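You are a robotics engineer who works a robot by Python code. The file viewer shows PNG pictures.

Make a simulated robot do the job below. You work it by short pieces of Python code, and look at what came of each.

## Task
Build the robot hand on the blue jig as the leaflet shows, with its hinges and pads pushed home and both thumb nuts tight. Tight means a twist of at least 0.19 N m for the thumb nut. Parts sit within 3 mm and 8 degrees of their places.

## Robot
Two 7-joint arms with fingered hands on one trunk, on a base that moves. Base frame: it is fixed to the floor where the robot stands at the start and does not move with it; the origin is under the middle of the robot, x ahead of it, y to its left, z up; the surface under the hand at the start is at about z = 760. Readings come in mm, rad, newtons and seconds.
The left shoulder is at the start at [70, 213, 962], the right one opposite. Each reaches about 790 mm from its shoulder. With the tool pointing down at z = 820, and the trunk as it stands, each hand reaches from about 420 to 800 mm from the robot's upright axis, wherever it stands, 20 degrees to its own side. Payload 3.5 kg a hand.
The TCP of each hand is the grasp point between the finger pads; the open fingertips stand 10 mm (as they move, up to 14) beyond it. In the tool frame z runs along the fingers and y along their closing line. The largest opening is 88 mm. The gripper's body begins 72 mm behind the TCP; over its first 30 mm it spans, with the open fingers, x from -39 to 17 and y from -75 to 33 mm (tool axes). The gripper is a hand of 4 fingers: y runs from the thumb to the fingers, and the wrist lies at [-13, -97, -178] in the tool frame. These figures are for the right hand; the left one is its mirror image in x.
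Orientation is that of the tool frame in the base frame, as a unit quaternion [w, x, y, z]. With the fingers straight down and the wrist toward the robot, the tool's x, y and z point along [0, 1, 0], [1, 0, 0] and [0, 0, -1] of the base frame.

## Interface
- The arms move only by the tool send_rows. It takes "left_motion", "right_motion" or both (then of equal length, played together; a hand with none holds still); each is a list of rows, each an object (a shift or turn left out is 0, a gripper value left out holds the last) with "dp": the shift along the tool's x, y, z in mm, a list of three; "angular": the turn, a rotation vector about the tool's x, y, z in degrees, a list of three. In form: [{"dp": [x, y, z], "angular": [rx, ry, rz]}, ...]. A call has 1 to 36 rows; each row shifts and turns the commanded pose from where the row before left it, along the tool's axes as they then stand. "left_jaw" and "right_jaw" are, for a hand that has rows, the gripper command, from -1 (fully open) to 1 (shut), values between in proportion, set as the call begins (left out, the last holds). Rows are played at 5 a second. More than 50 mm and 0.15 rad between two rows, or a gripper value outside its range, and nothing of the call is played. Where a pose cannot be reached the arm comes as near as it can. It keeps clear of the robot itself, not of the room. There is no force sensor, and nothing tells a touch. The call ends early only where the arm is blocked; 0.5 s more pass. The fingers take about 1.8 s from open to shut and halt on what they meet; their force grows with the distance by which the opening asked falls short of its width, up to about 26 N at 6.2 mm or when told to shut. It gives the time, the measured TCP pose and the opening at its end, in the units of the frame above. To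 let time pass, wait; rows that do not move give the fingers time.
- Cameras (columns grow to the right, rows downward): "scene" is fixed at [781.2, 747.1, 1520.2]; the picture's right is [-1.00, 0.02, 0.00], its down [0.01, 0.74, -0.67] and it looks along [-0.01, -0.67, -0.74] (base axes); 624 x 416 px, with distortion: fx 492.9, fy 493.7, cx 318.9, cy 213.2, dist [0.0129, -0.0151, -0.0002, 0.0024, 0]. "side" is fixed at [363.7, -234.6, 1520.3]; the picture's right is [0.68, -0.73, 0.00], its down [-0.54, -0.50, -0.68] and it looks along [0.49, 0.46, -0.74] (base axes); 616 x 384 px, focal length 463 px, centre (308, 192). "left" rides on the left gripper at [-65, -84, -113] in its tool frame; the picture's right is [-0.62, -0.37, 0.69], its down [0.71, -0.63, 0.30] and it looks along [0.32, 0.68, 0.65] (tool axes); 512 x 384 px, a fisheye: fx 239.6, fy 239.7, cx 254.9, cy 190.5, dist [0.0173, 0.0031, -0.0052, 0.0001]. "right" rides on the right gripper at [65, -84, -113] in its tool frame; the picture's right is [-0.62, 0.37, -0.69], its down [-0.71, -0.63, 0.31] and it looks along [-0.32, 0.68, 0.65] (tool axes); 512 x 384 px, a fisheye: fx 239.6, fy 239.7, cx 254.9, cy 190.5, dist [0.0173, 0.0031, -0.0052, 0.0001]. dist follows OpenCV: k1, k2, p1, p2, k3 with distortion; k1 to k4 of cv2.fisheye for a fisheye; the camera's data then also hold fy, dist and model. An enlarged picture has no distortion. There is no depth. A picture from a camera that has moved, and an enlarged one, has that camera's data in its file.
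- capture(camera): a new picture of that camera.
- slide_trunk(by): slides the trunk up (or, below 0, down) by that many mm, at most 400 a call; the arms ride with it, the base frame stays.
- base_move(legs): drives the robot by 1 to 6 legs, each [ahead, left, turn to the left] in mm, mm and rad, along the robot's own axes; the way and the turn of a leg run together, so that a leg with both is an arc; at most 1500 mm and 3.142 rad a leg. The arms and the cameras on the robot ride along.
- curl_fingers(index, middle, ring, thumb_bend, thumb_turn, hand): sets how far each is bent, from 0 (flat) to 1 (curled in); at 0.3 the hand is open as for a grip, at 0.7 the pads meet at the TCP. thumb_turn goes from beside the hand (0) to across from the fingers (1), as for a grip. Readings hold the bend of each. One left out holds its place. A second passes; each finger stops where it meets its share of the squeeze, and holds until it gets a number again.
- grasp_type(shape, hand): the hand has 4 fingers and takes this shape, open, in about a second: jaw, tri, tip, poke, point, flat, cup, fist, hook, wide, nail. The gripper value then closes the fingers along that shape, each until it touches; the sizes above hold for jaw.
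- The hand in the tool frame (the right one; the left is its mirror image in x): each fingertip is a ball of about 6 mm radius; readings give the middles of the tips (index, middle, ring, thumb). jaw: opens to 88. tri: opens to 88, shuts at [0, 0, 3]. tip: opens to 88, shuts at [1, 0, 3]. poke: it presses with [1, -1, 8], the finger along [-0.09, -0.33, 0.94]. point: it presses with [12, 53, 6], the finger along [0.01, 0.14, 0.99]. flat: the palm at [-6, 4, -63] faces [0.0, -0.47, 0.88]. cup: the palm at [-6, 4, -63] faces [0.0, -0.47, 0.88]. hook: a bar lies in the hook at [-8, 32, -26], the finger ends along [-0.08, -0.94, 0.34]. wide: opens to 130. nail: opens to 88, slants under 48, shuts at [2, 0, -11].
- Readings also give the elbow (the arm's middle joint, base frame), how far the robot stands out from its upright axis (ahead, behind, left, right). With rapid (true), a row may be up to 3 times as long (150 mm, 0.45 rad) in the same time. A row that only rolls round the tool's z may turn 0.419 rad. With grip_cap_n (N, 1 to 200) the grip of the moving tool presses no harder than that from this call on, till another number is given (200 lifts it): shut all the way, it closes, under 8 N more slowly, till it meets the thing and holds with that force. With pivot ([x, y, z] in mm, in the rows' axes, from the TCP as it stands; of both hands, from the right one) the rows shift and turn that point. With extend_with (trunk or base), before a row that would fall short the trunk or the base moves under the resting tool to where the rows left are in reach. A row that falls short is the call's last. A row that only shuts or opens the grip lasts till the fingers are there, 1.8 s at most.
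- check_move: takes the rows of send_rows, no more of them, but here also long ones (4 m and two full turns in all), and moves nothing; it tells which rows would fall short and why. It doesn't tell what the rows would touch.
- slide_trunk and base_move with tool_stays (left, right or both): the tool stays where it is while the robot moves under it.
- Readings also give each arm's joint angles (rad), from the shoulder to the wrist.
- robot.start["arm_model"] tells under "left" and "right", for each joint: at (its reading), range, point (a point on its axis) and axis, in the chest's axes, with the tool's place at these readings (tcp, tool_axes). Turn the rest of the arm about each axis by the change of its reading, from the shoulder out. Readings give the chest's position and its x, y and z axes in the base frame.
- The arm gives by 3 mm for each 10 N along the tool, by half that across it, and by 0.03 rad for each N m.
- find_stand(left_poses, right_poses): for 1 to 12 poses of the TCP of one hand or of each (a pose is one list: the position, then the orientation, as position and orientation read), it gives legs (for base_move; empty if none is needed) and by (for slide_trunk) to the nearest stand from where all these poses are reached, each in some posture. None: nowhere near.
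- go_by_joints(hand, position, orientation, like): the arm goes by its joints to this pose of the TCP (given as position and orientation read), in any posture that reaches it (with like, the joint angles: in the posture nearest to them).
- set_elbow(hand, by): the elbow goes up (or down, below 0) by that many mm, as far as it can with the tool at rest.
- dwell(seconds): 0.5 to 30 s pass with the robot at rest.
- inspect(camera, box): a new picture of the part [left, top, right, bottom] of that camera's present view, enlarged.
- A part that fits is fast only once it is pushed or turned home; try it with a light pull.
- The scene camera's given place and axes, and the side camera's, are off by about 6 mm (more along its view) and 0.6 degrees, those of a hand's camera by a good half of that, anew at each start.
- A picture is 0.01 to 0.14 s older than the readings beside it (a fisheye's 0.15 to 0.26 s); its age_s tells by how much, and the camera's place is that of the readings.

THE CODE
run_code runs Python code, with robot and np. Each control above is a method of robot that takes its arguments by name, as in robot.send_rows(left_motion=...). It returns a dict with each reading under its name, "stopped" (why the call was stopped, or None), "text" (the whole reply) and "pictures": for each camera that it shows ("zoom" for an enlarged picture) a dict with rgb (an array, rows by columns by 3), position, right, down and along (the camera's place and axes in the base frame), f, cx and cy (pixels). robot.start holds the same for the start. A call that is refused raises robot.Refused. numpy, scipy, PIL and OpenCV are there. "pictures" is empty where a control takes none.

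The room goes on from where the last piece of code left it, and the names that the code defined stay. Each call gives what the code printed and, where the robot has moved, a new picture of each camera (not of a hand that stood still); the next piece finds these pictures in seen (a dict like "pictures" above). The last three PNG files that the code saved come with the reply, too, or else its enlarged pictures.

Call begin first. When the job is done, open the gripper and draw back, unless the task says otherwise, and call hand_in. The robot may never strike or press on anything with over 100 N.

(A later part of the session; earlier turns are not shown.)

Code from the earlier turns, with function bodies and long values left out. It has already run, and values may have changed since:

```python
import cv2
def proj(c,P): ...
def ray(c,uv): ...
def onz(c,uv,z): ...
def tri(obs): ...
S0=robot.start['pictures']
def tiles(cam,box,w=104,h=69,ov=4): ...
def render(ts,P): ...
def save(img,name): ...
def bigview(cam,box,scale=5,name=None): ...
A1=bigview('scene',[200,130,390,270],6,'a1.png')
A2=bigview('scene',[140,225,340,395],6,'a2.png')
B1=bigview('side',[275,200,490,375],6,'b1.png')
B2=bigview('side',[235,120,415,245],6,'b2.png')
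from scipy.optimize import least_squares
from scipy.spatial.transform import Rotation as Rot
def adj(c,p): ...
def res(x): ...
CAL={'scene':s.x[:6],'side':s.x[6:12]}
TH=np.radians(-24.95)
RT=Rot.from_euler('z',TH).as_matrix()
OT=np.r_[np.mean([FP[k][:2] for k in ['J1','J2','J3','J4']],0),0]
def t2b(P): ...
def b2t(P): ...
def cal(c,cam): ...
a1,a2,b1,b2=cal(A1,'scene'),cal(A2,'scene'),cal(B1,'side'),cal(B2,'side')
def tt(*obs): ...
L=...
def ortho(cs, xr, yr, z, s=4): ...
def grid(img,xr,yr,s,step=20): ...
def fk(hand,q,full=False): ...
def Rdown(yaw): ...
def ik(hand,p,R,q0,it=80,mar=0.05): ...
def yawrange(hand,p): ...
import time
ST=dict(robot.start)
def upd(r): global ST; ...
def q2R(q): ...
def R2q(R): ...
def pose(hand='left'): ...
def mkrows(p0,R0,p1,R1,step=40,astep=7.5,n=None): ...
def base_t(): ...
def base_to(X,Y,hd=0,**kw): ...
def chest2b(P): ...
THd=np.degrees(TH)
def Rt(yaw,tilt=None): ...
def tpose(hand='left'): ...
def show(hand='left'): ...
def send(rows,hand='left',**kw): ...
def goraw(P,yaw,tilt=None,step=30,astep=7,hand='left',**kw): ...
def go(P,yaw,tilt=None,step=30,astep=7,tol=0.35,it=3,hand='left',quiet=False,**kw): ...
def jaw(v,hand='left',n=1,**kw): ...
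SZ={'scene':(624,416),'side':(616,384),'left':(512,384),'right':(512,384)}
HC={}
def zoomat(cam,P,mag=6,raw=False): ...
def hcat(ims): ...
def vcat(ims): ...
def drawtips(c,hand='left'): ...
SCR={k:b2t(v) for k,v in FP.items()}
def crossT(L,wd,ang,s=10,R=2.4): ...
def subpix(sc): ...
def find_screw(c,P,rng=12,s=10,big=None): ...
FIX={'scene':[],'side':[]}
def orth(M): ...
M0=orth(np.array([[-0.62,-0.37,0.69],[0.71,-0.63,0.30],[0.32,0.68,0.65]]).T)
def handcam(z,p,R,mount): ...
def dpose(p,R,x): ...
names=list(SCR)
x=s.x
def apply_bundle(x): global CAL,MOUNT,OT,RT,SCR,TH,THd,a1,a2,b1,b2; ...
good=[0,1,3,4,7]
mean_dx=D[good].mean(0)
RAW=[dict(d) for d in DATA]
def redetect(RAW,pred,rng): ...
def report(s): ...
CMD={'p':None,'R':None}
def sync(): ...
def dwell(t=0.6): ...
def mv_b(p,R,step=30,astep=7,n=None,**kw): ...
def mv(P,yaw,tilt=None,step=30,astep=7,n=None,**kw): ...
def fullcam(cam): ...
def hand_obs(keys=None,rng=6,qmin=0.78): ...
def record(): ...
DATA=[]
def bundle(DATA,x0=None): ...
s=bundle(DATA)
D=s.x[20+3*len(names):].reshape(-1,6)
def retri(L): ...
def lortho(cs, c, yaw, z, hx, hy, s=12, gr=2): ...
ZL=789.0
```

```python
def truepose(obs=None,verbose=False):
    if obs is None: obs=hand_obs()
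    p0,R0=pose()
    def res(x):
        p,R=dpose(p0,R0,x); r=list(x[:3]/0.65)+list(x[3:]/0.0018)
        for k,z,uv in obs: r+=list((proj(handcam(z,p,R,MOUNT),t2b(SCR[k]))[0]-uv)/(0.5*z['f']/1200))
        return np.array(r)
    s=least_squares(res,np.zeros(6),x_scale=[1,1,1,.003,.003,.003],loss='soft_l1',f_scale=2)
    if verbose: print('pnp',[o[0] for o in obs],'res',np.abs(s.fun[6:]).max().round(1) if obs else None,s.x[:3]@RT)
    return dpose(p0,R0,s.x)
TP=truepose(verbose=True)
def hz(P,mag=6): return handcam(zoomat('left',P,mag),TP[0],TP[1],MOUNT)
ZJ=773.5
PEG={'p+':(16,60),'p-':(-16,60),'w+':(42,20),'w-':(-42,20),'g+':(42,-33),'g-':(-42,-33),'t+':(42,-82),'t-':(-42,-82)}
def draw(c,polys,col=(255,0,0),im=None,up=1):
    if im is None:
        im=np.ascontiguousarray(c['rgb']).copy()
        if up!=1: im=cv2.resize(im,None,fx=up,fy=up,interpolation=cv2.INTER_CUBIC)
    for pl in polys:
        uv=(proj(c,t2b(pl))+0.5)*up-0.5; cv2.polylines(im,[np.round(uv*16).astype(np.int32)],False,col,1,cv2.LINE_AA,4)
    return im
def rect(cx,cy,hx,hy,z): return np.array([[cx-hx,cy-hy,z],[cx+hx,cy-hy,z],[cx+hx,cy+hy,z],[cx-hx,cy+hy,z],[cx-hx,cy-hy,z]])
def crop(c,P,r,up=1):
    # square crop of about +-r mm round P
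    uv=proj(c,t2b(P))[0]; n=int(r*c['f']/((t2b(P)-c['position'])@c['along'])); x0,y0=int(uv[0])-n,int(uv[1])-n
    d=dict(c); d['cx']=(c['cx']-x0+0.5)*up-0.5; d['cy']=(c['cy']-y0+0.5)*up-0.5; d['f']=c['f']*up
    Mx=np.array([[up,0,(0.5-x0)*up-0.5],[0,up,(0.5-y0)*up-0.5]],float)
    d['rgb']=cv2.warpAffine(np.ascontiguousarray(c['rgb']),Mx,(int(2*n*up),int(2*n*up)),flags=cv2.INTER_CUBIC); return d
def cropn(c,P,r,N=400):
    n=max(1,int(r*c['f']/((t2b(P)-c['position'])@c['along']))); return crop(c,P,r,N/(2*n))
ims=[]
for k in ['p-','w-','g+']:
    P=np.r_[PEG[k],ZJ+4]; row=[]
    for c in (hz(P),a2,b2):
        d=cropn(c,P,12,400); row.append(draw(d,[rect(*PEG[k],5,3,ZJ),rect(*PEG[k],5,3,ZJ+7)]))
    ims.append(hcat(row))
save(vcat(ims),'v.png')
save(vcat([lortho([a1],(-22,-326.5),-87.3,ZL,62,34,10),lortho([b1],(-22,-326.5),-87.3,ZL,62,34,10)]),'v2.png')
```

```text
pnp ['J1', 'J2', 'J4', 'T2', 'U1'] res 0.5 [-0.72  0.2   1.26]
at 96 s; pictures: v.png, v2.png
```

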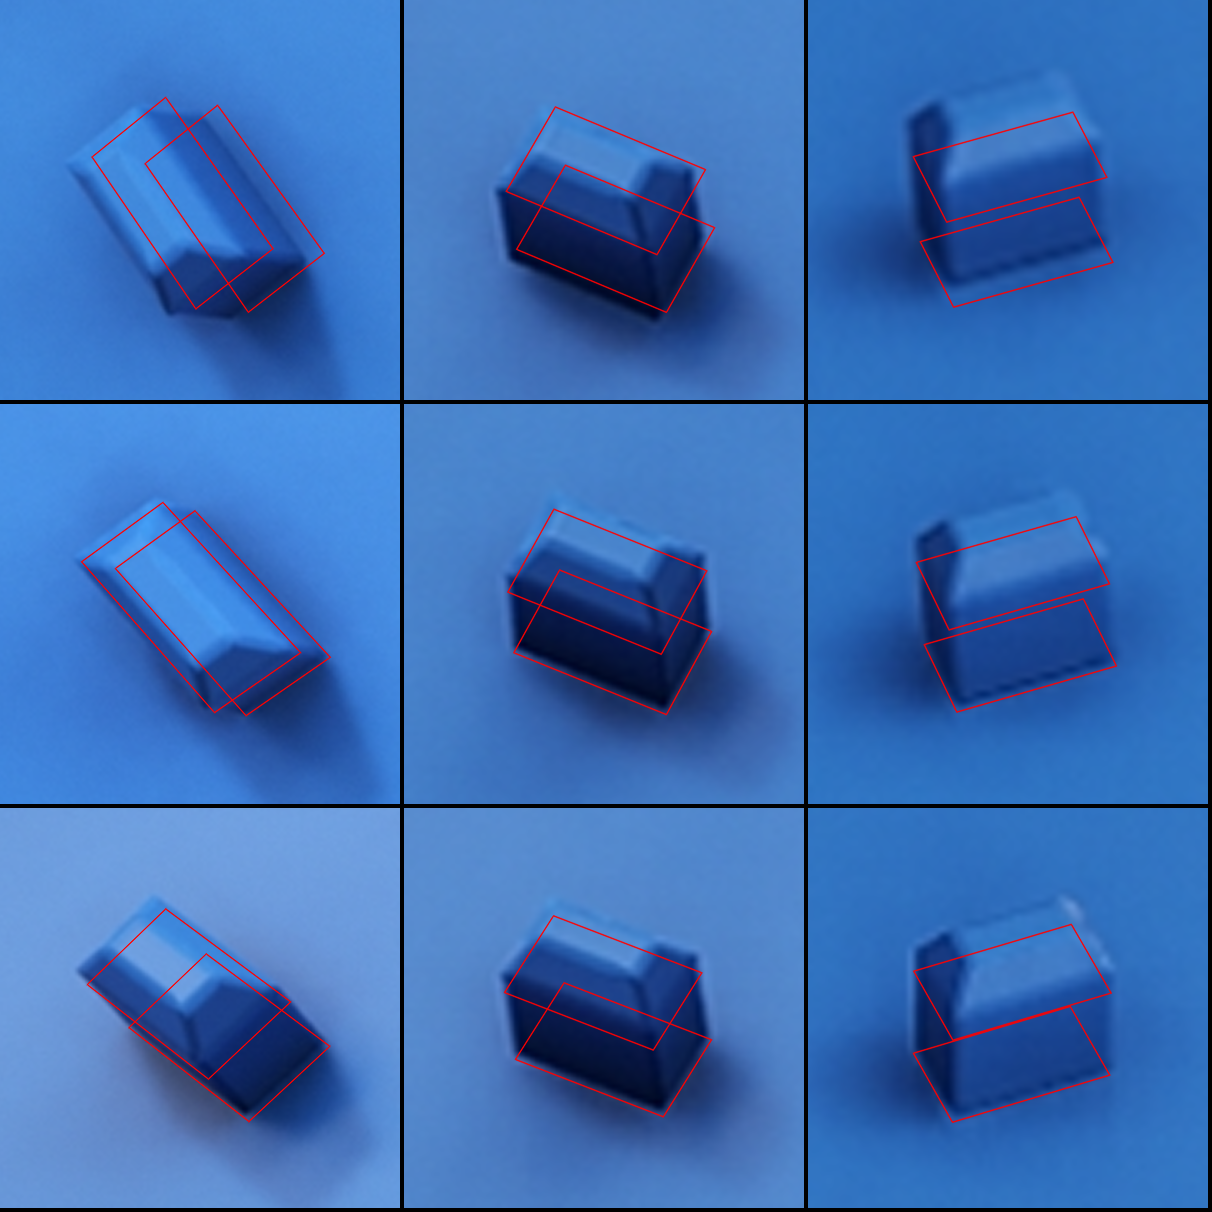

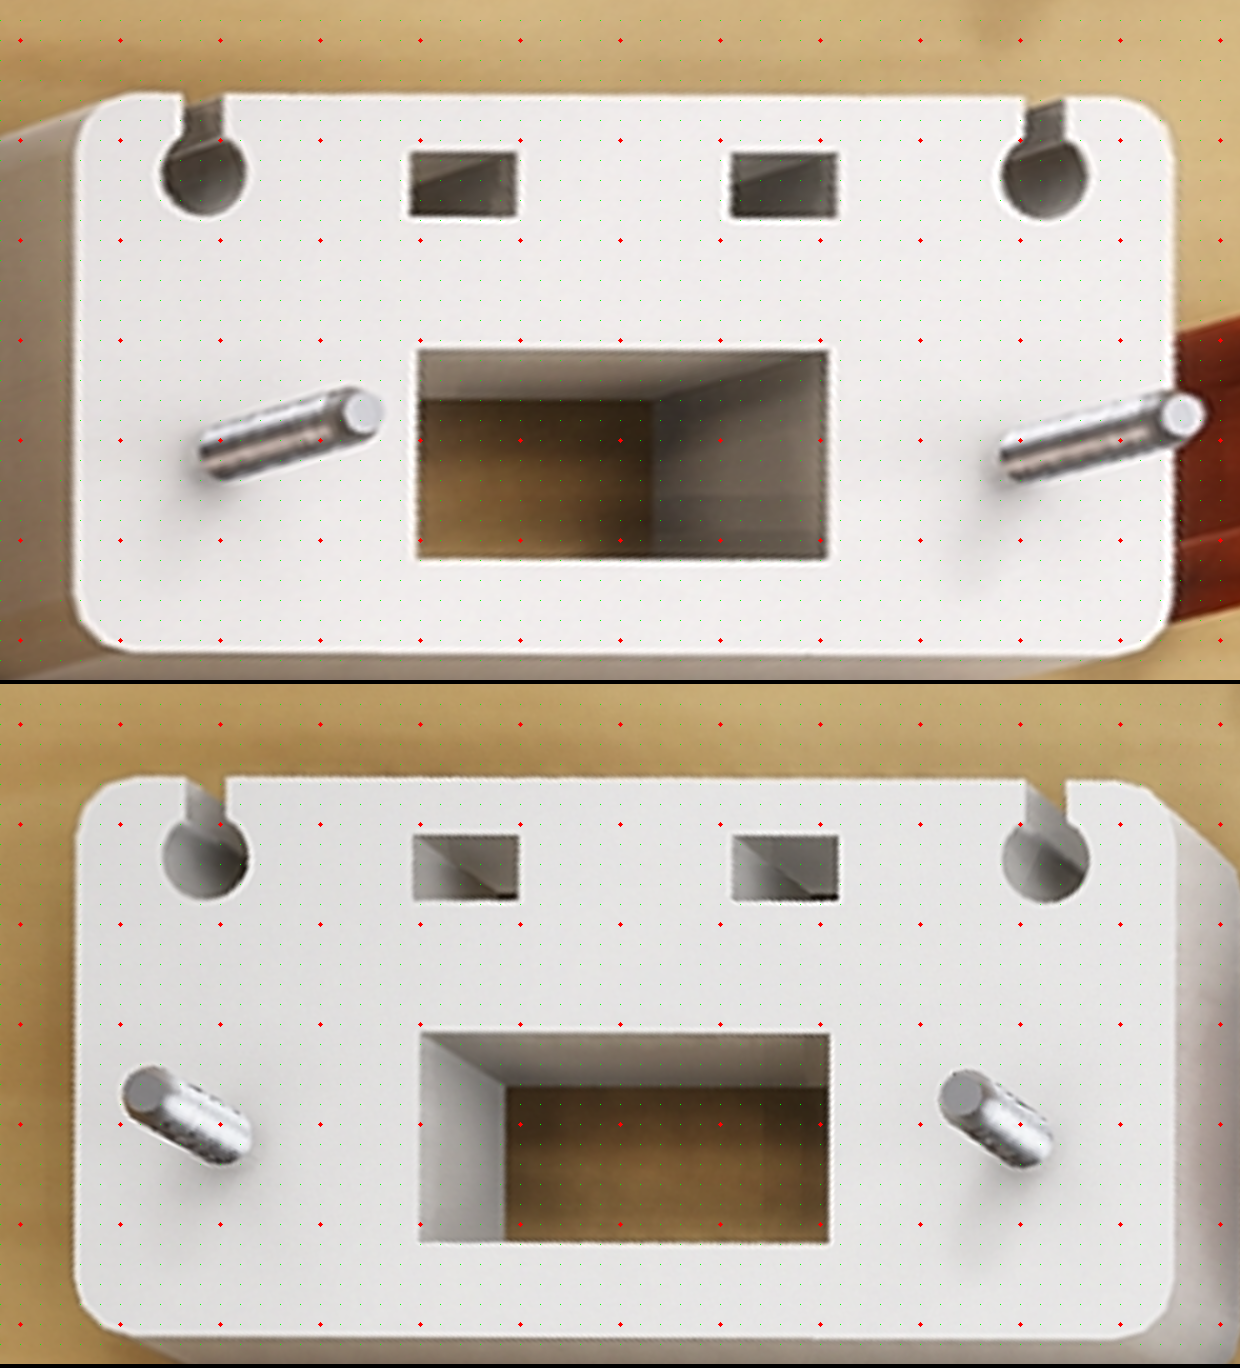

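```python
from scipy.spatial import ConvexHull
from matplotlib.path import Path as MPath
```

```text
Traceback (most recent call last):
  File "code23", line 3, in <module>
    from matplotlib.path import Path as MPath
ModuleNotFoundError: No module named 'matplotlib'
at 96 s; pictures: none, as the robot has not moved
```

```python
from scipy.spatial import ConvexHull
def circ(cx,cy,r,z,a0=0,a1=360,n=24):
    a=np.radians(np.linspace(a0,a1,n+1)); return np.stack([cx+r*np.cos(a),cy+r*np.sin(a),np.full_like(a,z)],1)
def P3(xy,z): xy=np.array(xy,float); return np.c_[xy,np.full(len(xy),z)]
def closed(p): return np.r_[p,p[:1]]
def keyhole(cx,cy,d,z):
    c,s=np.cos(np.radians(d)),np.sin(np.radians(d)); out=[circ(cx,cy,4.35,z,d+32,d+328,16)]
    for sg in(-1,1): out.append(P3([[cx+c*u-s*sg*2.1,cy+s*u+c*sg*2.1] for u in(4,8)],z))
    return out
def rrect(hx,hy,r,z,cx=0,cy=0,n=3): return np.concatenate([circ(cx+sx*(hx-r),cy+sy*(hy-r),r,z,a,a+90,n) for sx,sy,a in[(1,1,0),(-1,1,90),(-1,-1,180),(1,-1,270)]])
def prism(xy,z0,z1): return np.r_[P3(xy,z0),P3(xy,z1)]
def link(Lh):
    o=[(Lh,8),(Lh-3,11),(3-Lh,11),(-Lh,8),(-Lh,-8),(3-Lh,-11),(Lh-3,-11),(Lh,-8)]
    e=[P3([(Lh,2.1)]+o[:4]+[(-Lh,2.1)],18),P3([(-Lh,-2.1)]+o[4:]+[(Lh,-2.1)],18),rect(0,0,3.3,5.3,18)]+keyhole(Lh-8,0,0,18)+keyhole(8-Lh,0,180,18)
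    return dict(edges=e,hulls=[prism(o,0,18)],zs=17.9)
def tipm(sg):
    o=[(26,11),(-19,11),(-22,8),(-22,-8),(-19,-11),(6,-11),(19,-4),(26,5)]
    e=[P3([(13.1,11),(26,11),(26,5),(19,-4),(6,-11),(-19,-11),(-22,-8),(-22,-2.1)],18),P3([(-22,2.1),(-22,8),(-19,11),(8.9,11)],18),rect(0,0,3.3,5.3,18)]+keyhole(-14,0,180,18)+keyhole(11,3,90,18)
    m=np.array([1,sg,1]); return dict(edges=[x*m for x in e],hulls=[prism(o,0,18)*m],zs=17.9)
MOD={'w':link(26),'g':link(21),'tl':tipm(1),'tr':tipm(-1)}
o=rrect(55,28,6,18)
MOD['palm']=dict(edges=[closed(o),rect(16,19,5.3,3.3,18),rect(-16,19,5.3,3.3,18),rect(0,-8,20.5,10.5,18)]+keyhole(42,20,90,18)+keyhole(-42,20,90,18),hulls=[prism(o[:,:2],0,18)],zs=17.9)
def samp(pl,ds):
    A=[];B=[]
    for a,b in zip(pl[:-1],pl[1:]):
        Ln=np.linalg.norm(b-a)
        if Ln<1e-6: continue
        n=max(1,int(round(Ln/ds)))
        for t in (np.arange(n)+0.5)/n: A.append(a+(b-a)*t); B.append((b-a)/Ln)
    return A,B
def inside(poly,uv,mar):
    h=ConvexHull(poly); return (uv@h.equations[:,:2].T+h.equations[:,2]).max(1)<-mar
def model_pts(m,c,p,R,ds=1.0):
    A=[];B=[]
    for pl in m.get('edges',[]):
        a,b=samp(pl,ds);A+=a;B+=b
    H=[proj(c,t2b(V@R.T+p)) for V in m.get('hulls',[])]
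    for i,V in enumerate(m.get('hulls',[])):
        idx=ConvexHull(H[i]).vertices; a=[];b=[]
        for j,k in zip(idx,np.roll(idx,-1)):
            if 'zs' in m and min(V[j,2],V[k,2])>m['zs']: continue
            a_,b_=samp(V[[j,k]],ds); a+=a_;b+=b_
        if not a: continue
        a=np.array(a);b=np.array(b); uv=proj(c,t2b(a@R.T+p)); keep=np.ones(len(a),bool)
        for j in range(len(H)):
            if j!=i: keep&=~inside(H[j],uv,-0.3)
        A+=list(a[keep]);B+=list(b[keep])
    return np.array(A),np.array(B)
def Rz(y): return Rot.from_euler('z',y,degrees=True).as_matrix()
def ypr(R):
    y=np.degrees(np.arctan2(R[1,0]-R[0,1],R[0,0]+R[1,1])); return y,np.degrees([R[0,2],R[1,2]])   # yaw, lean of the z axis toward +X,+Y
def fit(m,cams,p,R,rngs=(2.5,1.5,1.0,0.6,0.5,0.4),sig=(5,5,5,0.1,0.1,0.2),mask=None,gmin=4.0,verbose=True):
    p0=np.array(p,float);R0=R.copy(); p=p0.copy();R=R0.copy(); sig=np.array(sig,float)
    ims=[cv2.GaussianBlur(c['rgb'].astype(np.float32),(0,0),0.7) for c in cams]
    for rg in rngs:
        O=[]
        for ci,(c,im) in enumerate(zip(cams,ims)):
            A,B=model_pts(m,c,p,R); W=A@R.T+p
            if mask is not None: k=mask(c,W); A,B,W=A[k],B[k],W[k]
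            if len(A)==0: continue
            uv=proj(c,t2b(W)); t=proj(c,t2b(W+0.2*B@R.T))-uv; tl=np.linalg.norm(t,axis=1,keepdims=True); t/=tl+1e-9; n=np.c_[-t[:,1],t[:,0]]
            sc=c['f']/((t2b(p)-c['position'])@c['along']); r=rg*sc+0.8; off=np.arange(-r-1,r+1.01,0.25)
            prof=0
            for tt_ in(-1,0,1):
                XY=(uv[:,None,:]+off[None,:,None]*n[:,None,:]+tt_*t[:,None,:]*max(1,0.25*sc)).astype(np.float32)
                prof=prof+cv2.remap(im,XY[...,0],XY[...,1],cv2.INTER_LINEAR,borderMode=cv2.BORDER_REPLICATE)/3
            G=np.linalg.norm(prof[:,8:]-prof[:,:-8],axis=2)/2; o=off[4:-4]
            pk=np.zeros_like(G,bool); pk[:,1:-1]=(G[:,1:-1]>=G[:,:-2])&(G[:,1:-1]>=G[:,2:])
            Sx=np.sqrt(G)*np.exp(-0.5*(o/(0.9*r))**2)*pk; j=Sx.argmax(1); ii=np.arange(len(j)); g=G[ii,j]
            h,w=im.shape[:2]; ok=(g>gmin)&pk[ii,j]&(uv[:,0]>3)&(uv[:,1]>3)&(uv[:,0]<w-4)&(uv[:,1]<h-4)
            O.append((c,A[ok],n[ok],(uv+n*o[j][:,None])[ok],np.minimum(g[ok]/15,1)**0.5/sc,ci,len(A)))
        def res(x):
            pp=p0+x[:3];RR=Rot.from_rotvec(x[3:]).as_matrix()@R0
            return np.concatenate([((proj(c,t2b(A@RR.T+pp))-u)*n).sum(1)*w/0.15 for c,A,n,u,w,_,_ in O if len(A)]+[x/sig])
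        x=np.r_[p-p0,Rot.from_matrix(R@R0.T).as_rotvec()]
        for _ in range(5):
            r0=res(x); eps=np.array([.01,.01,.01,1e-4,1e-4,1e-4]); J=np.stack([(res(x+eps*np.eye(6)[i])-r0)/eps[i] for i in range(6)],1)
            wt=1/(1+(r0/max(1.0,rg/0.15/2.5))**2)**2; wt[-6:]=4
            x=x-np.linalg.solve((J.T*wt)@J,(J.T*wt)@r0)
        p=p0+x[:3];R=Rot.from_rotvec(x[3:]).as_matrix()@R0
    r0=res(x); k=0; inl=[]
    for c,A,n,u,w,ci,nt in O:
        inl.append('%d/%d'%((np.abs(r0[k:k+len(A)]*0.15/(w*c['f']/((t2b(p)-c['position'])@c['along'])))<0.25).sum(),nt)); k+=len(A)
    y,l=ypr(R)
    if verbose: print('  fit',p,'yaw %.2f'%y,'lean',l,'inl',inl)
    return p,R
def overlay(m,c,p,R,r=35,N=420,extra=(),ctr=None):
    d=cropn(c,p+R@np.array([0,0,9.]) if ctr is None else ctr,r,N); im=draw(d,extra,(0,255,0)); A,B=model_pts(m,d,p,R,1.2)
    for u in proj(d,t2b(A@R.T+p)): cv2.circle(im,(int(round(u[0]*16)),int(round(u[1]*16))),12,(255,0,255),-1,cv2.LINE_AA,4)
    return im
ZT=771.0
PART={}
ims=[]
for k,m,xy,y,cs in [('palm','palm',(-25.3,-327),-87.5,(a1,b1)),('w1','w',(150,-213),17.3,(a1,b1)),('w2','w',(159.5,-63.5),12.5,(a2,b2)),('g1','g',(149.3,-303.7),4.5,(a1,b1)),('g2','g',(165.8,-375.3),-58,(a1,b1)),('tl','tl',(150.4,40),-13,(a2,b2)),('tr','tr',(166,-134.5),57,(a1,b2))]:
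    print(k); PART[k]=fit(MOD[m],cs,np.r_[xy,ZT],Rz(y))
    ims.append(vcat([overlay(MOD[m],c,*PART[k],r=65 if k=='palm' else 33,N=360) for c in cs]))
save(vcat([hcat(ims[:4]),hcat(ims[4:])]),'v.png')
```

```text
palm
  fit [ -25.32 -327.05  770.93] yaw -87.52 lean [-0.01 -0.  ] inl ['726/757', '735/760']
w1
  fit [ 150.04 -213.03  770.97] yaw 17.07 lean [ 0.09 -0.17] inl ['297/322', '295/322']
w2
  fit [159.18 -63.47 770.98] yaw 12.70 lean [ 0.01 -0.08] inl ['309/322', '310/318']
g1
  fit [ 149.31 -303.63  770.98] yaw 4.13 lean [ 0.02 -0.2 ] inl ['272/292', '285/292']
g2
  fit [ 164.84 -374.91  770.98] yaw -58.26 lean [ 0.11 -0.15] inl ['233/292', '276/292']
tl
  fit [150.3   40.03 770.97] yaw -13.89 lean [ 0.04 -0.15] inl ['293/307', '269/309']
tr
  fit [ 165.13 -134.83  770.92] yaw 59.17 lean [-0.04  0.1 ] inl ['268/299', '254/287']
at 96 s; pictures: v.png
```

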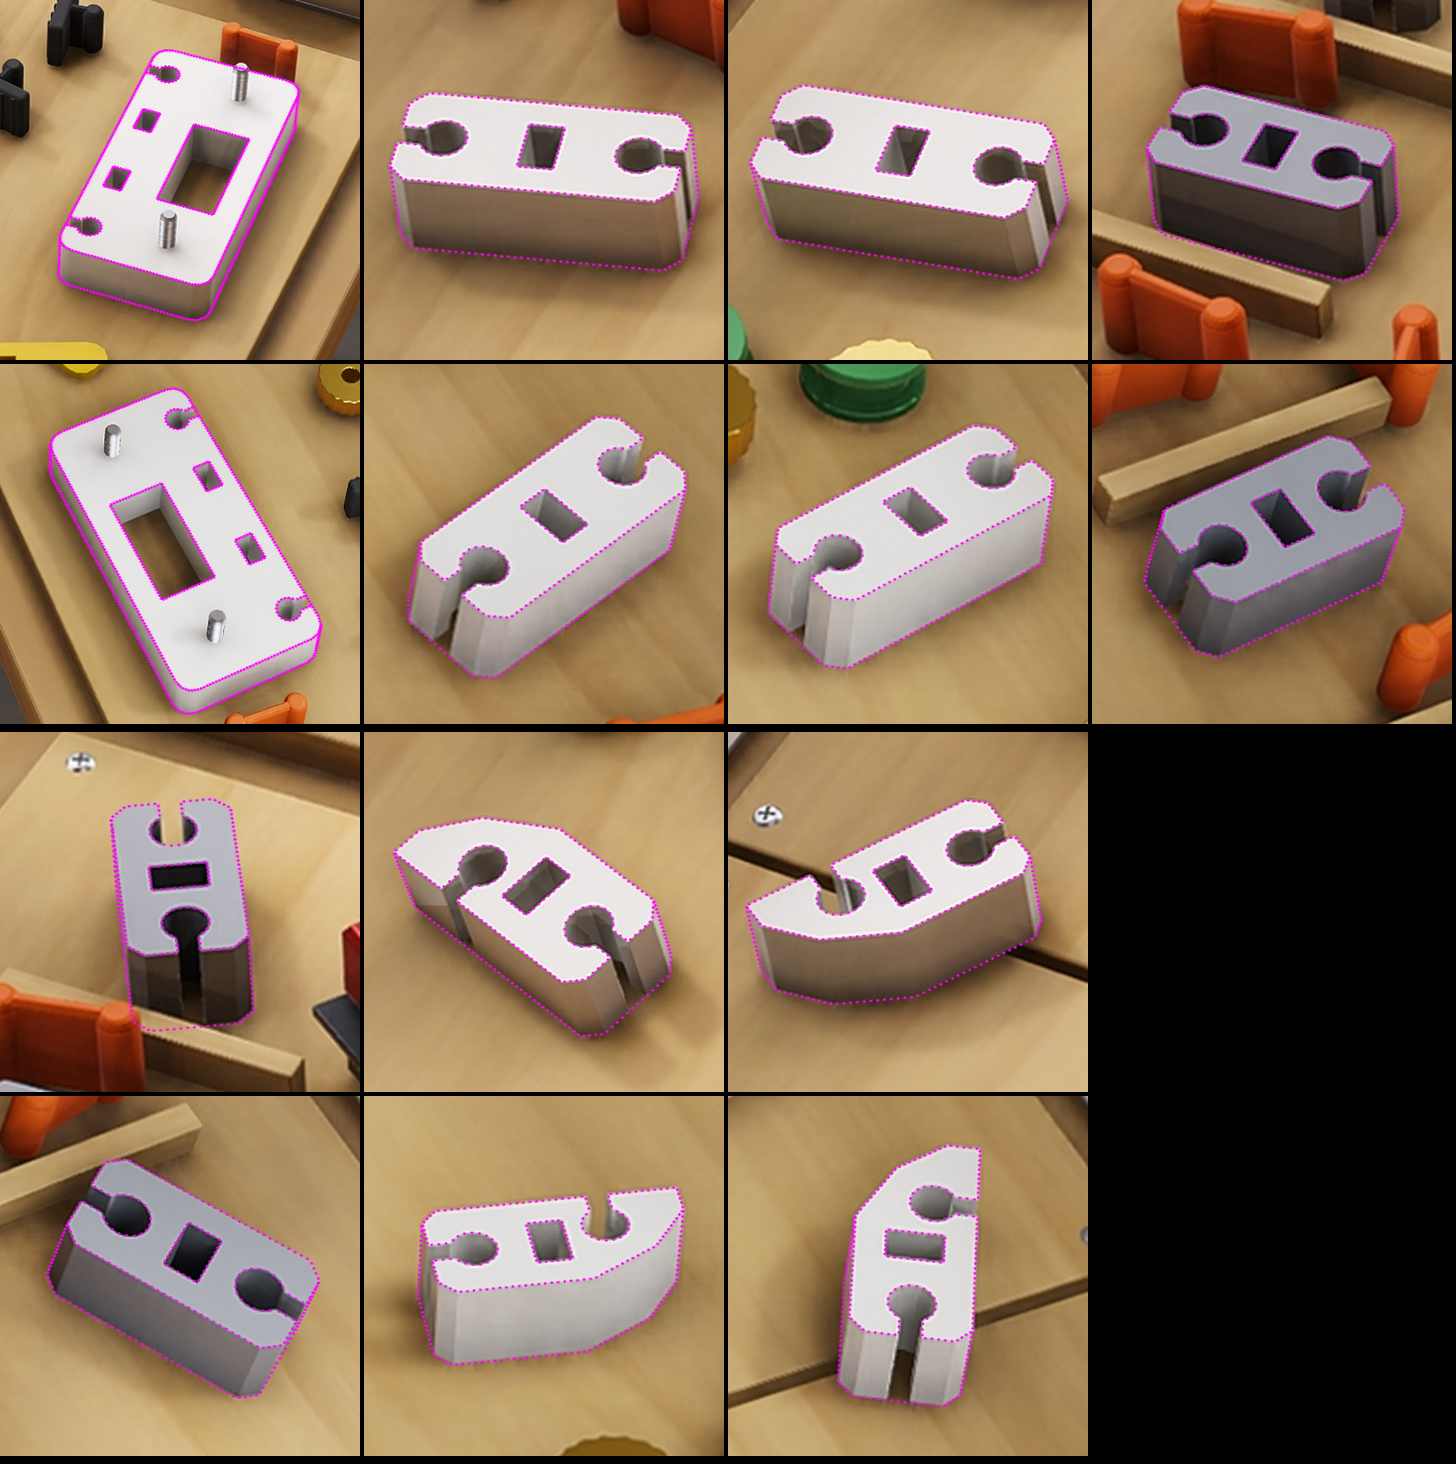

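```python
pegv=np.r_[rect(0,0,5,3,0)[:4],rect(0,0,5,3,7.5)[:4],rect(0,0,2.8,0.8,10)[:4]]
MOD['peg']=dict(hulls=[pegv],edges=[rect(0,0,2.8,0.8,10)])
for k,xy in PEG.items():
    xy=np.array(xy,float)+([0,1] if k[0]=='p' else 0); print(k,end='')
    fit(MOD['peg'],[a2,b2],np.r_[xy,774],np.eye(3),rngs=(1,0.7,0.5,0.5),sig=(3,3,3,1e-4,1e-4,1e-4),gmin=1.5)
def truepose(obs=None,verbose=False):
    if obs is None: obs=hand_obs()
    p0,R0=pose(); zc=obs[0][1] if obs else robot.inspect(camera='left',box=[220,160,305,224])['pictures']['zoom']
    def res(x):
        p,R=dpose(p0,R0,x); r=list(x[:3]/0.65)+list(x[3:]/0.0018)+list((p+R@np.array([-65.65,-83.5,-112.5])-zc['position'])/0.65)
        for k,z,uv in obs: r+=list((proj(handcam(z,p,R,MOUNT),t2b(SCR[k]))[0]-uv)/(0.5*z['f']/1200))
        return np.array(r)
    s=least_squares(res,np.zeros(6),x_scale=[1,1,1,.003,.003,.003],loss='soft_l1',f_scale=2)
    if verbose: print('  pnp',[o[0] for o in obs],'res',np.abs(s.fun[9:]).max().round(1) if obs else None,'d',s.x[:3]@RT)
    return dpose(p0,R0,s.x)
def tp_of(p,R):
    Rl=RT.T@R; yaw=np.degrees(np.arctan2(Rl[1,1],Rl[0,1])); return b2t(p),yaw,np.degrees(Rot.from_matrix(Rt(yaw).T@R).as_rotvec())
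def settle(t=0.5,verbose=True):
    global TP
    dwell(t); TP=truepose(verbose=verbose); p,y,tl=tp_of(*TP)
    if verbose: print('  TCP',p,'yaw %.2f'%y,'tilt',tl[:2],'true-cmd',(TP[0]-CMD['p'])@RT,'gap',ST['left_finger_gap'])
    return p,y
def shape(s): return upd(robot.grasp_type(shape=s,hand='left'))
def gap(mm,n=3,**kw): return jaw(np.clip(1-mm/43.5,-1,1),n=n,**kw)
def views(P,r=40,N=500,cams=('scene','side','left'),polys=(),name='v.png'):
    ims=[]
    for cam in cams:
        c=getz(cam,P,r); ims.append(draw(cropn(c,P,r,N),polys,(0,255,0)))
    im=hcat(ims)
    if name: save(im,name)
    return im
def getz(cam,P,r=30):
    fc=fullcam(cam); d=np.linalg.norm(t2b(P)-fc['position']); mag=float(np.clip(SZ[cam][1]/(2.1*r*fc['f']/d),1.5,6))
    z=zoomat(cam,P,mag)
    return handcam(z,TP[0],TP[1],MOUNT) if cam=='left' else z
shape('tri'); gap(67)
mv([-25.3,-327,880],2.5); mv([-25.3,-327,825],2.5); settle(); print(ST['left_fingertips'])
views(np.array([-25,-327,795.]),70)
```

```text
p+  fit [ 16.01  60.96 773.97] yaw -0.00 lean [ 0. -0.] inl ['41/64', '35/68']
p-  fit [-15.99  60.94 773.98] yaw -0.00 lean [-0. -0.] inl ['37/64', '40/68']
w+  fit [ 42.01  19.93 774.02] yaw -0.00 lean [ 0. -0.] inl ['52/64', '35/68']
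w-  fit [-41.97  19.86 773.87] yaw -0.00 lean [-0. -0.] inl ['46/64', '39/68']
g+  fit [ 42.08 -33.17 773.84] yaw -0.00 lean [-0. -0.] inl ['51/64', '40/64']
g-  fit [-41.99 -33.2  774.  ] yaw -0.00 lean [ 0. -0.] inl ['49/64', '43/64']
t+  fit [ 41.91 -81.82 774.59] yaw -0.00 lean [ 0. -0.] inl ['52/64', '37/64']
t-  fit [-41.96 -82.19 773.99] yaw -0.00 lean [ 0. -0.] inl ['47/64', '39/64']
  pnp ['U3'] res 0.0 d [0.05 0.13 0.06]
  TCP [ -22.65 -326.02  826.66] yaw 2.54 tilt [ 0.16 -0.05] true-cmd [2.65 0.98 1.66] gap 70.0
[[-7.7, 40.5, 3.0], [6.9, 40.3, 4.4], [21.6, -6.3, -45.7], [-0.1, -40.8, 2.5]]
at 103 s; pictures: scene, left, side, v.png
```

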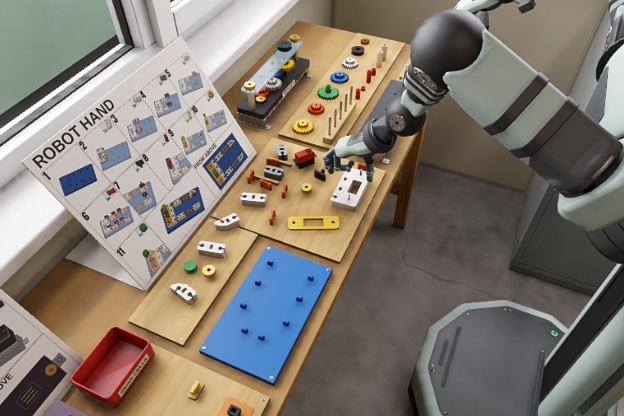

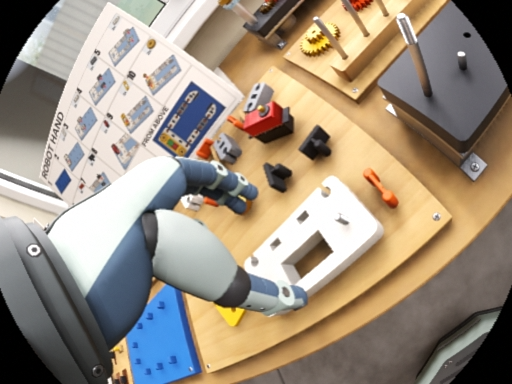

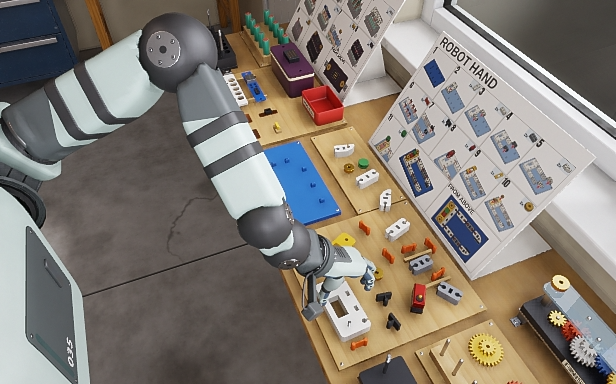

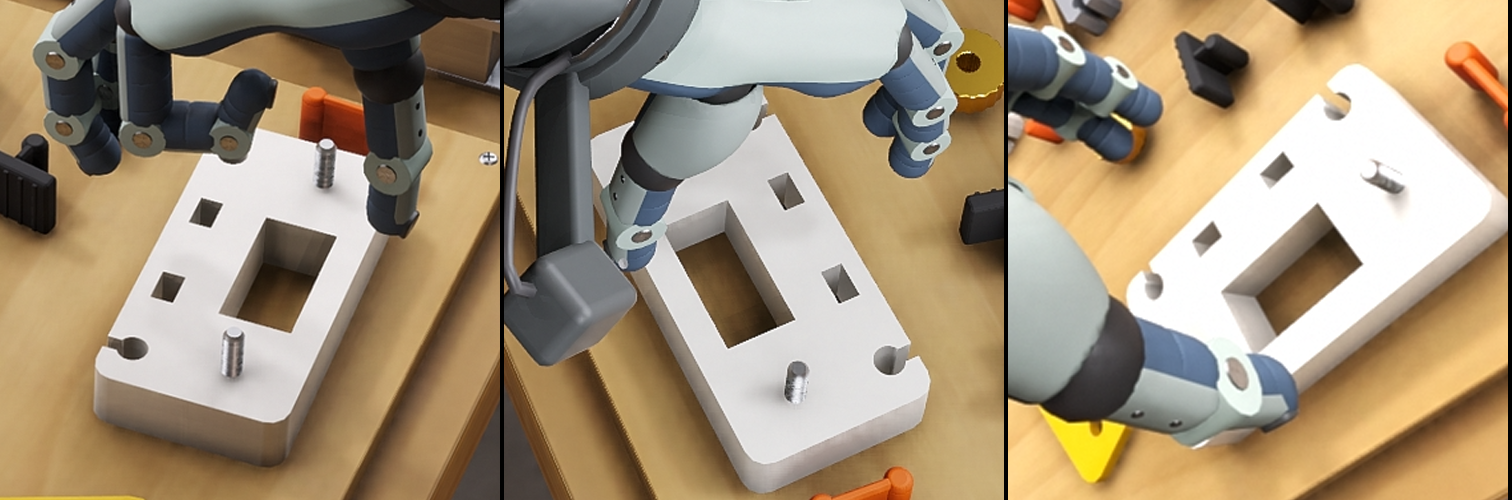

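```python
def resync(): CMD['p'],CMD['R']=TP[0].copy(),TP[1].copy()
resync(); mv([-25.3,-327,784.5],2.5,step=10); settle()
jaw(1,n=2,grip_cap_n=15); settle(); print(ST['left_fingertips'])
im1=views(np.array([-25,-327,785.]),70,name=None)
resync(); p=b2t(TP[0]); mv(p+[0,0,30],2.5,step=8); settle(); print(ST['left_fingertips'])
def measure(m,p,R,r=35,cams=('scene','side','left'),N=480,extra=(),name='v.png',**kw):
    ctr=p+R@np.array([0,0,9.]); cs=[getz(c,ctr,r) for c in cams]
    p,R=fit(MOD[m],cs,p,R,**kw)
    im=hcat([overlay(MOD[m],c,p,R,r,N,extra) for c in cs])
    if name: save(im,name)
    global LAST; LAST=dict(cs=cs,im=im)
    return p,R
p,R=measure('palm',PART['palm'][0]+[0,0,30],PART['palm'][1],r=62,rngs=(4,3,2,1,0.6,0.5,0.4),name=None)
save(vcat([im1,LAST['im']]),'v.png')
```

```text
pnp ['U3'] res 0.0 d [ 0.56  0.16 -0.52]
  TCP [ -26.3  -328.45  782.68] yaw 2.56 tilt [-0.21  0.13] true-cmd [-1.   -1.45 -1.82] gap 70.0
  pnp ['U3'] res 0.0 d [ 0.41  0.28 -0.61]
  TCP [ -26.49 -328.24  782.39] yaw 2.80 tilt [-0.07  0.09] true-cmd [-1.19 -1.24 -2.11] gap 49.5
[[-6.4, 28.2, 3.0], [7.1, 28.6, 2.8], [20.8, -5.9, -51.7], [0.1, -35.1, 3.5]]
  pnp ['U2', 'U3'] res 0.1 d [-1.43 -1.04  0.37]
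  TCP [ -28.16 -327.28  813.57] yaw 2.11 tilt [-0.24  0.16] true-cmd [-1.67  0.96  1.18] gap 50.2
[[-6.4, 28.2, 3.0], [8.2, 28.1, 1.9], [20.5, -4.0, -54.1], [0.1, -35.1, 3.5]]
  fit [ -25.14 -325.73  801.49] yaw -88.27 lean [-0.35 -0.52] inl ['194/757', '151/760', '120/754']
at 109 s; pictures: scene, left, side, v.png
```

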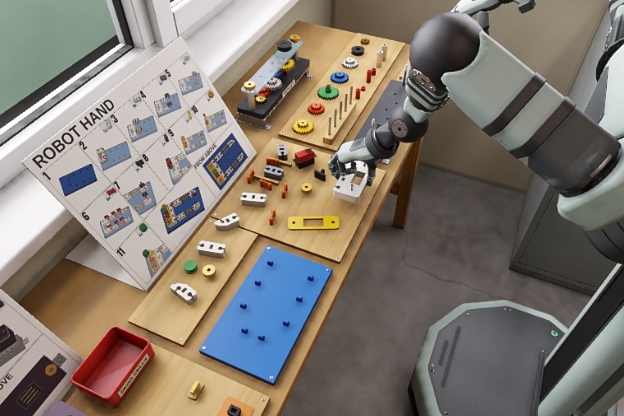

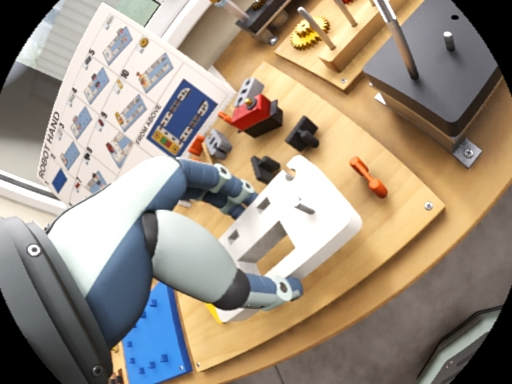

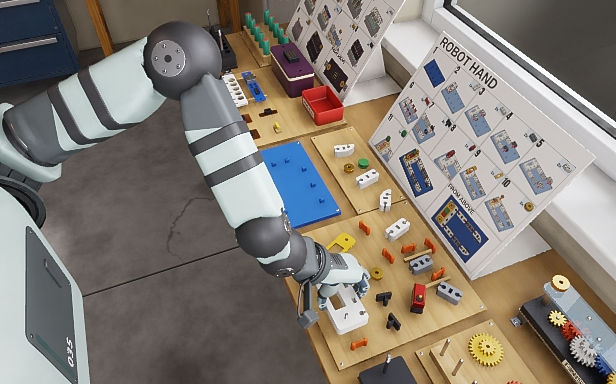

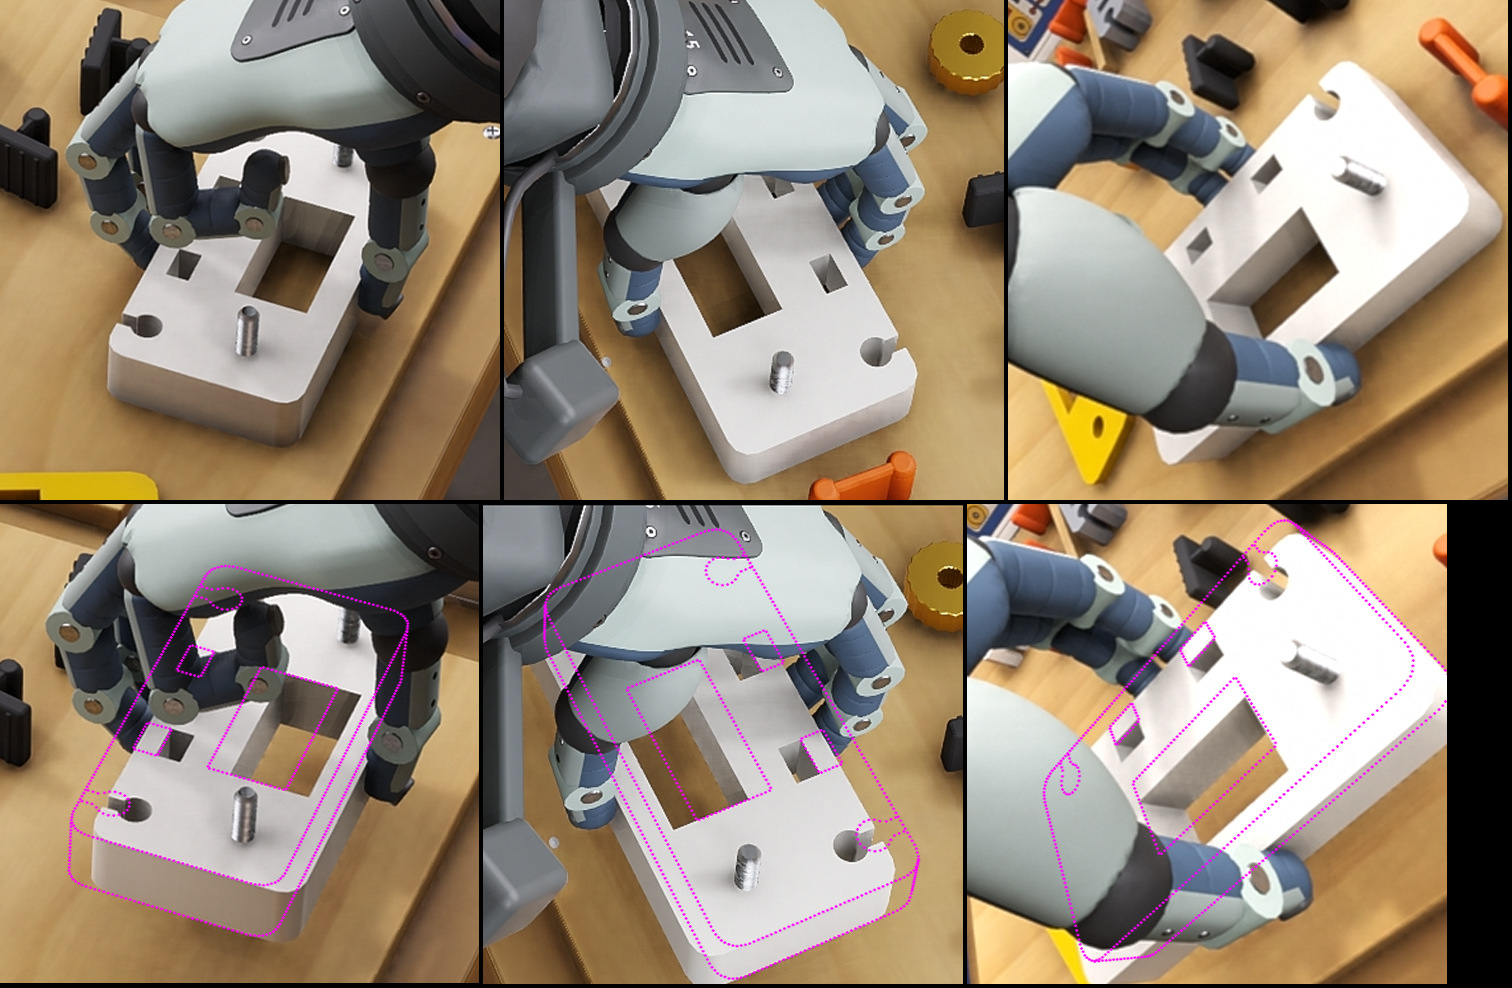

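```python
def coarse(m,cams,p,R,rng=(6,6,3),st=0.75,rots=((0,0,0),),cap=12):
    Gs=[]
    for c in cams:
        sc=c['f']/((t2b(p)-c['position'])@c['along']); sg=max(0.8,0.3*st*sc/0.75)
        im=cv2.GaussianBlur(c['rgb'].astype(np.float32),(0,0),sg)
        gx=cv2.Sobel(im,cv2.CV_32F,1,0)/8*sg; gy=cv2.Sobel(im,cv2.CV_32F,0,1)/8*sg
        a,b,d=(gx*gx).sum(2),(gx*gy).sum(2),(gy*gy).sum(2); mag=np.sqrt(a+d)+1e-6; w=np.minimum(mag,cap)/cap
        Gs.append(np.stack([w*(a-d)/mag**2,w*2*b/mag**2,w],-1).astype(np.float32))
    D=np.stack(np.meshgrid(*[np.arange(-np.floor(r/st),np.floor(r/st)+0.1)*st for r in rng],indexing='ij'),-1).reshape(-1,3); best=(-1e9,)
    for rv in rots:
        RR=Rot.from_rotvec(np.radians(rv)).as_matrix()@R; pc=p+(R-RR)@np.array([0,0,9.]); tot=np.zeros(len(D))
        for c,G in zip(cams,Gs):
            A,B=model_pts(m,c,pc,RR,2.0 if len(m.get('edges',[]))>6 else 1.0); W=A@RR.T+pc; uv=proj(c,t2b(W)); t=proj(c,t2b(W+0.2*B@RR.T))-uv; an=np.arctan2(t[:,0],-t[:,1])
            J=np.stack([proj(c,t2b(W+e))-uv for e in np.eye(3)],-1)
            XY=(uv[None]+np.einsum('nij,dj->dni',J,D)).astype(np.float32)
            for s0 in range(0,len(D),20000):
                v=cv2.remap(G,XY[s0:s0+20000,:,0],XY[s0:s0+20000,:,1],cv2.INTER_LINEAR)
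                tot[s0:s0+20000]+=np.maximum(v[...,0]*np.cos(2*an)+v[...,1]*np.sin(2*an)-0.5*v[...,2],0).mean(1)*2
        i=tot.argmax()
        if tot[i]>best[0]: best=(tot[i],pc+D[i],RR,rv)
    return best[1],best[2]
def measure(m,p,R,r=35,cams=('scene','side','left'),N=480,extra=(),name='v.png',crs=(5,5,3),rots=None,**kw):
    ctr=p+R@np.array([0,0,9.]); cs=[getz(c,ctr,r) for c in cams]
    if crs is not None:
        p,R=coarse(MOD[m],cs,p,R,crs,rots=rots or [(0,0,a) for a in(-3,0,3)])
    kw.setdefault('rngs',(1.5,1.0,0.7,0.5,0.5,0.4))
    p,R=fit(MOD[m],cs,p,R,**kw)
    im=hcat([overlay(MOD[m],c,p,R,r,N,extra) for c in cs])
    if name: save(im,name)
    global LAST; LAST=dict(cs=cs,im=im)
    return p,R
t0=time.time(); HP=measure('palm',PART['palm'][0]+[-4,0,30],PART['palm'][1],r=62); print(time.time()-t0)
```

```text
fit [ -31.63 -325.82  801.99] yaw -88.82 lean [-0.21 -0.17] inl ['498/757', '312/760', '496/754']
4.089960336685181
at 109 s; pictures: v.png
```

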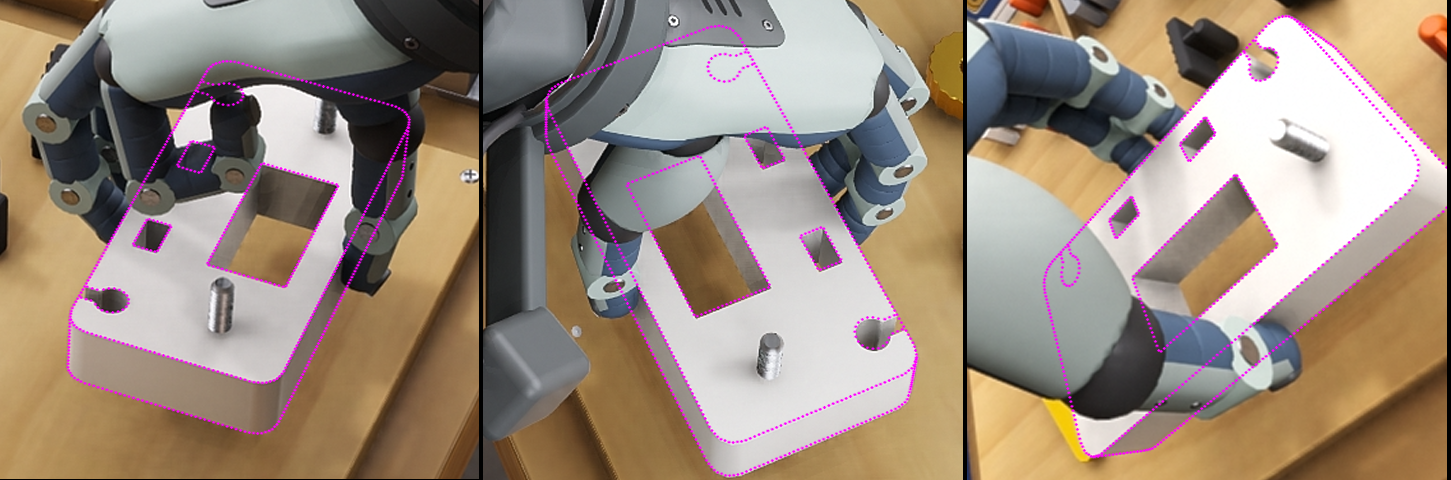

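```python
GR={}
def setgrasp(HP):
    pt=b2t(TP[0]); Rtl=RT.T@TP[1]; GR['p']=Rtl.T@(HP[0]-pt); GR['R']=Rtl.T@HP[1]; resync()
def tool_for(p,R):
    Rtl=R@GR['R'].T; return t2b(p-Rtl@GR['p']),RT@Rtl
def part_to(p,R,step=30,astep=7,n=None,**kw): return mv_b(*tool_for(np.array(p,float),R),step,astep,n,**kw)
def pred(tp=None):
    tp=tp or TP; Rtl=RT.T@tp[1]; return b2t(tp[0])+Rtl@GR['p'],Rtl@GR['R']
def remeasure(m,crs=(2.3,2.3,1.5),rots=((0,0,0),),**kw):
    global HP
    settle(); HP=measure(m,*pred(),crs=crs,rots=rots,**kw); setgrasp(HP); return HP
setgrasp(HP); print(GR['p'])
part_to(HP[0]+[0,0,35],HP[1]); 
tgt=np.array([0,80,774.]); Rg=Rz(180)
part_to(tgt+[0,0,60],Rg,step=25,astep=6); part_to(tgt+[0,0,15],Rg,step=12)
pegs=[rect(*xy,5,3,774) for xy in [(16,61),(-16,61)]]
remeasure('palm',r=62,extra=pegs); print(GR['p'])
```

```text
[ 1.56 -3.46 11.57]
  pnp ['J1', 'T1'] res 0.7 d [0.03 0.4  0.3 ]
  TCP [ -0.23  75.94 798.  ] yaw -89.01 tilt [-0.33 -0.38] true-cmd [ 1.27 -0.59 -2.58] gap 49.3
  fit [  0.72  79.09 785.81] yaw -179.61 lean [2.54 0.22] inl ['201/757', '521/760', '540/754']
[ 1.08 -3.21 12.17]
at 116 s; pictures: scene, left, side, v.png
```

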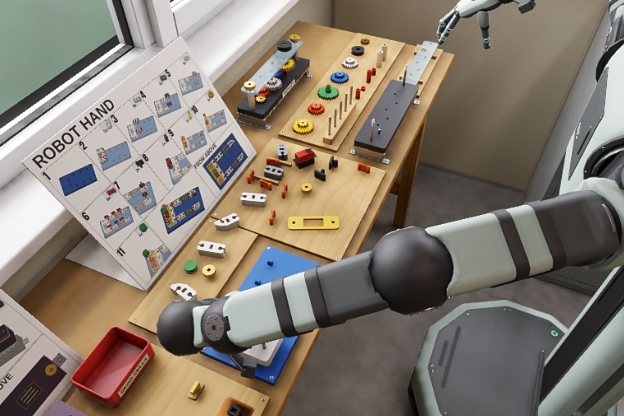

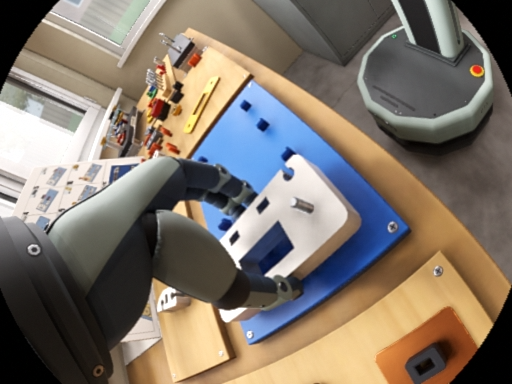

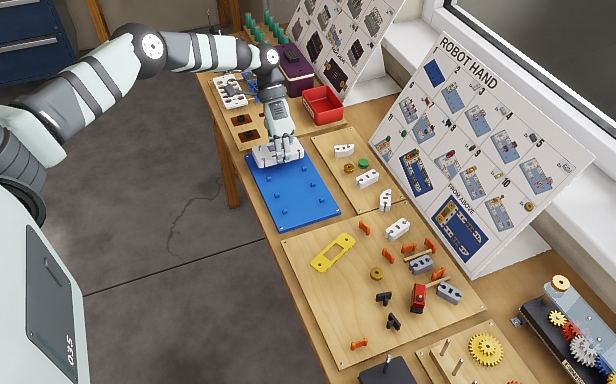

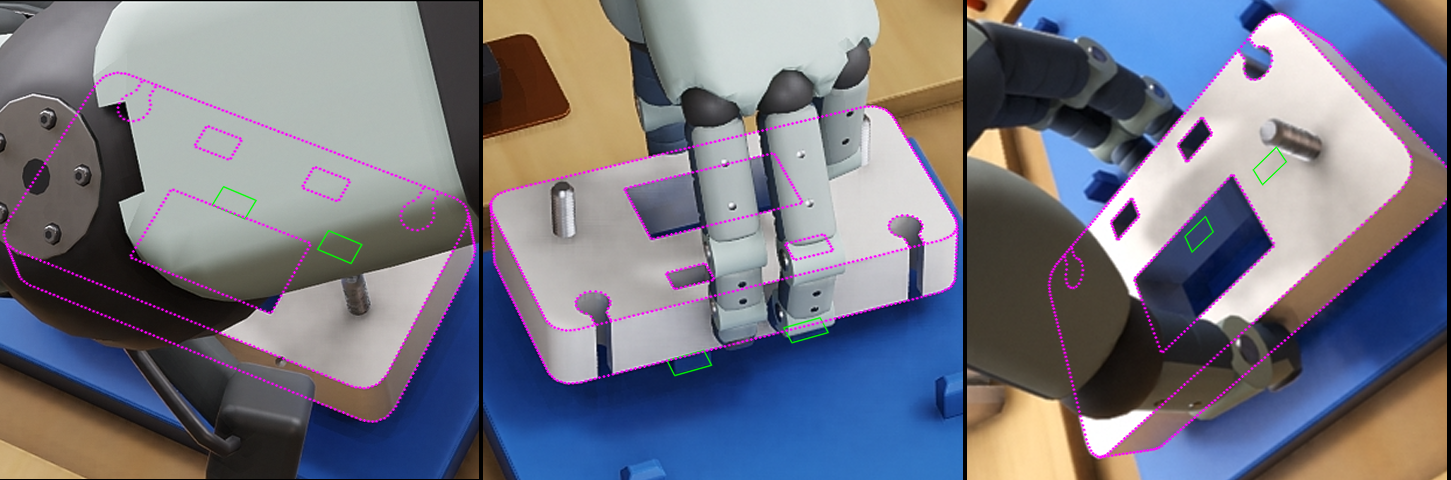

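```python
part_to(tgt+[0,0,12],Rg); remeasure('palm',r=62,extra=pegs)
part_to(tgt+[0,0,5],Rg,step=3); remeasure('palm',r=62,extra=pegs)
```

```text
pnp ['J1', 'T1'] res 0.4 d [ 0.64  0.38 -0.19]
  TCP [ -0.56  77.24 797.21] yaw -89.50 tilt [-0.17  2.31] true-cmd [ 0.95  0.43 -0.92] gap 49.1
  fit [  0.9   80.35 785.45] yaw 178.66 lean [-1.53 -0.03] inl ['112/757', '523/757', '330/754']
  pnp ['J1', 'T1'] res 0.2 d [ 0.38 -0.02  0.23]
  TCP [ -2.31  76.49 792.03] yaw -88.30 tilt [-0.24  0.94] true-cmd [-1.24 -0.38  1.24] gap 49.6
  fit [ -0.53  79.81 780.03] yaw -179.21 lean [-0.57  0.26] inl ['156/757', '542/757', '538/754']
at 118 s; pictures: scene, left, side, v.png
```

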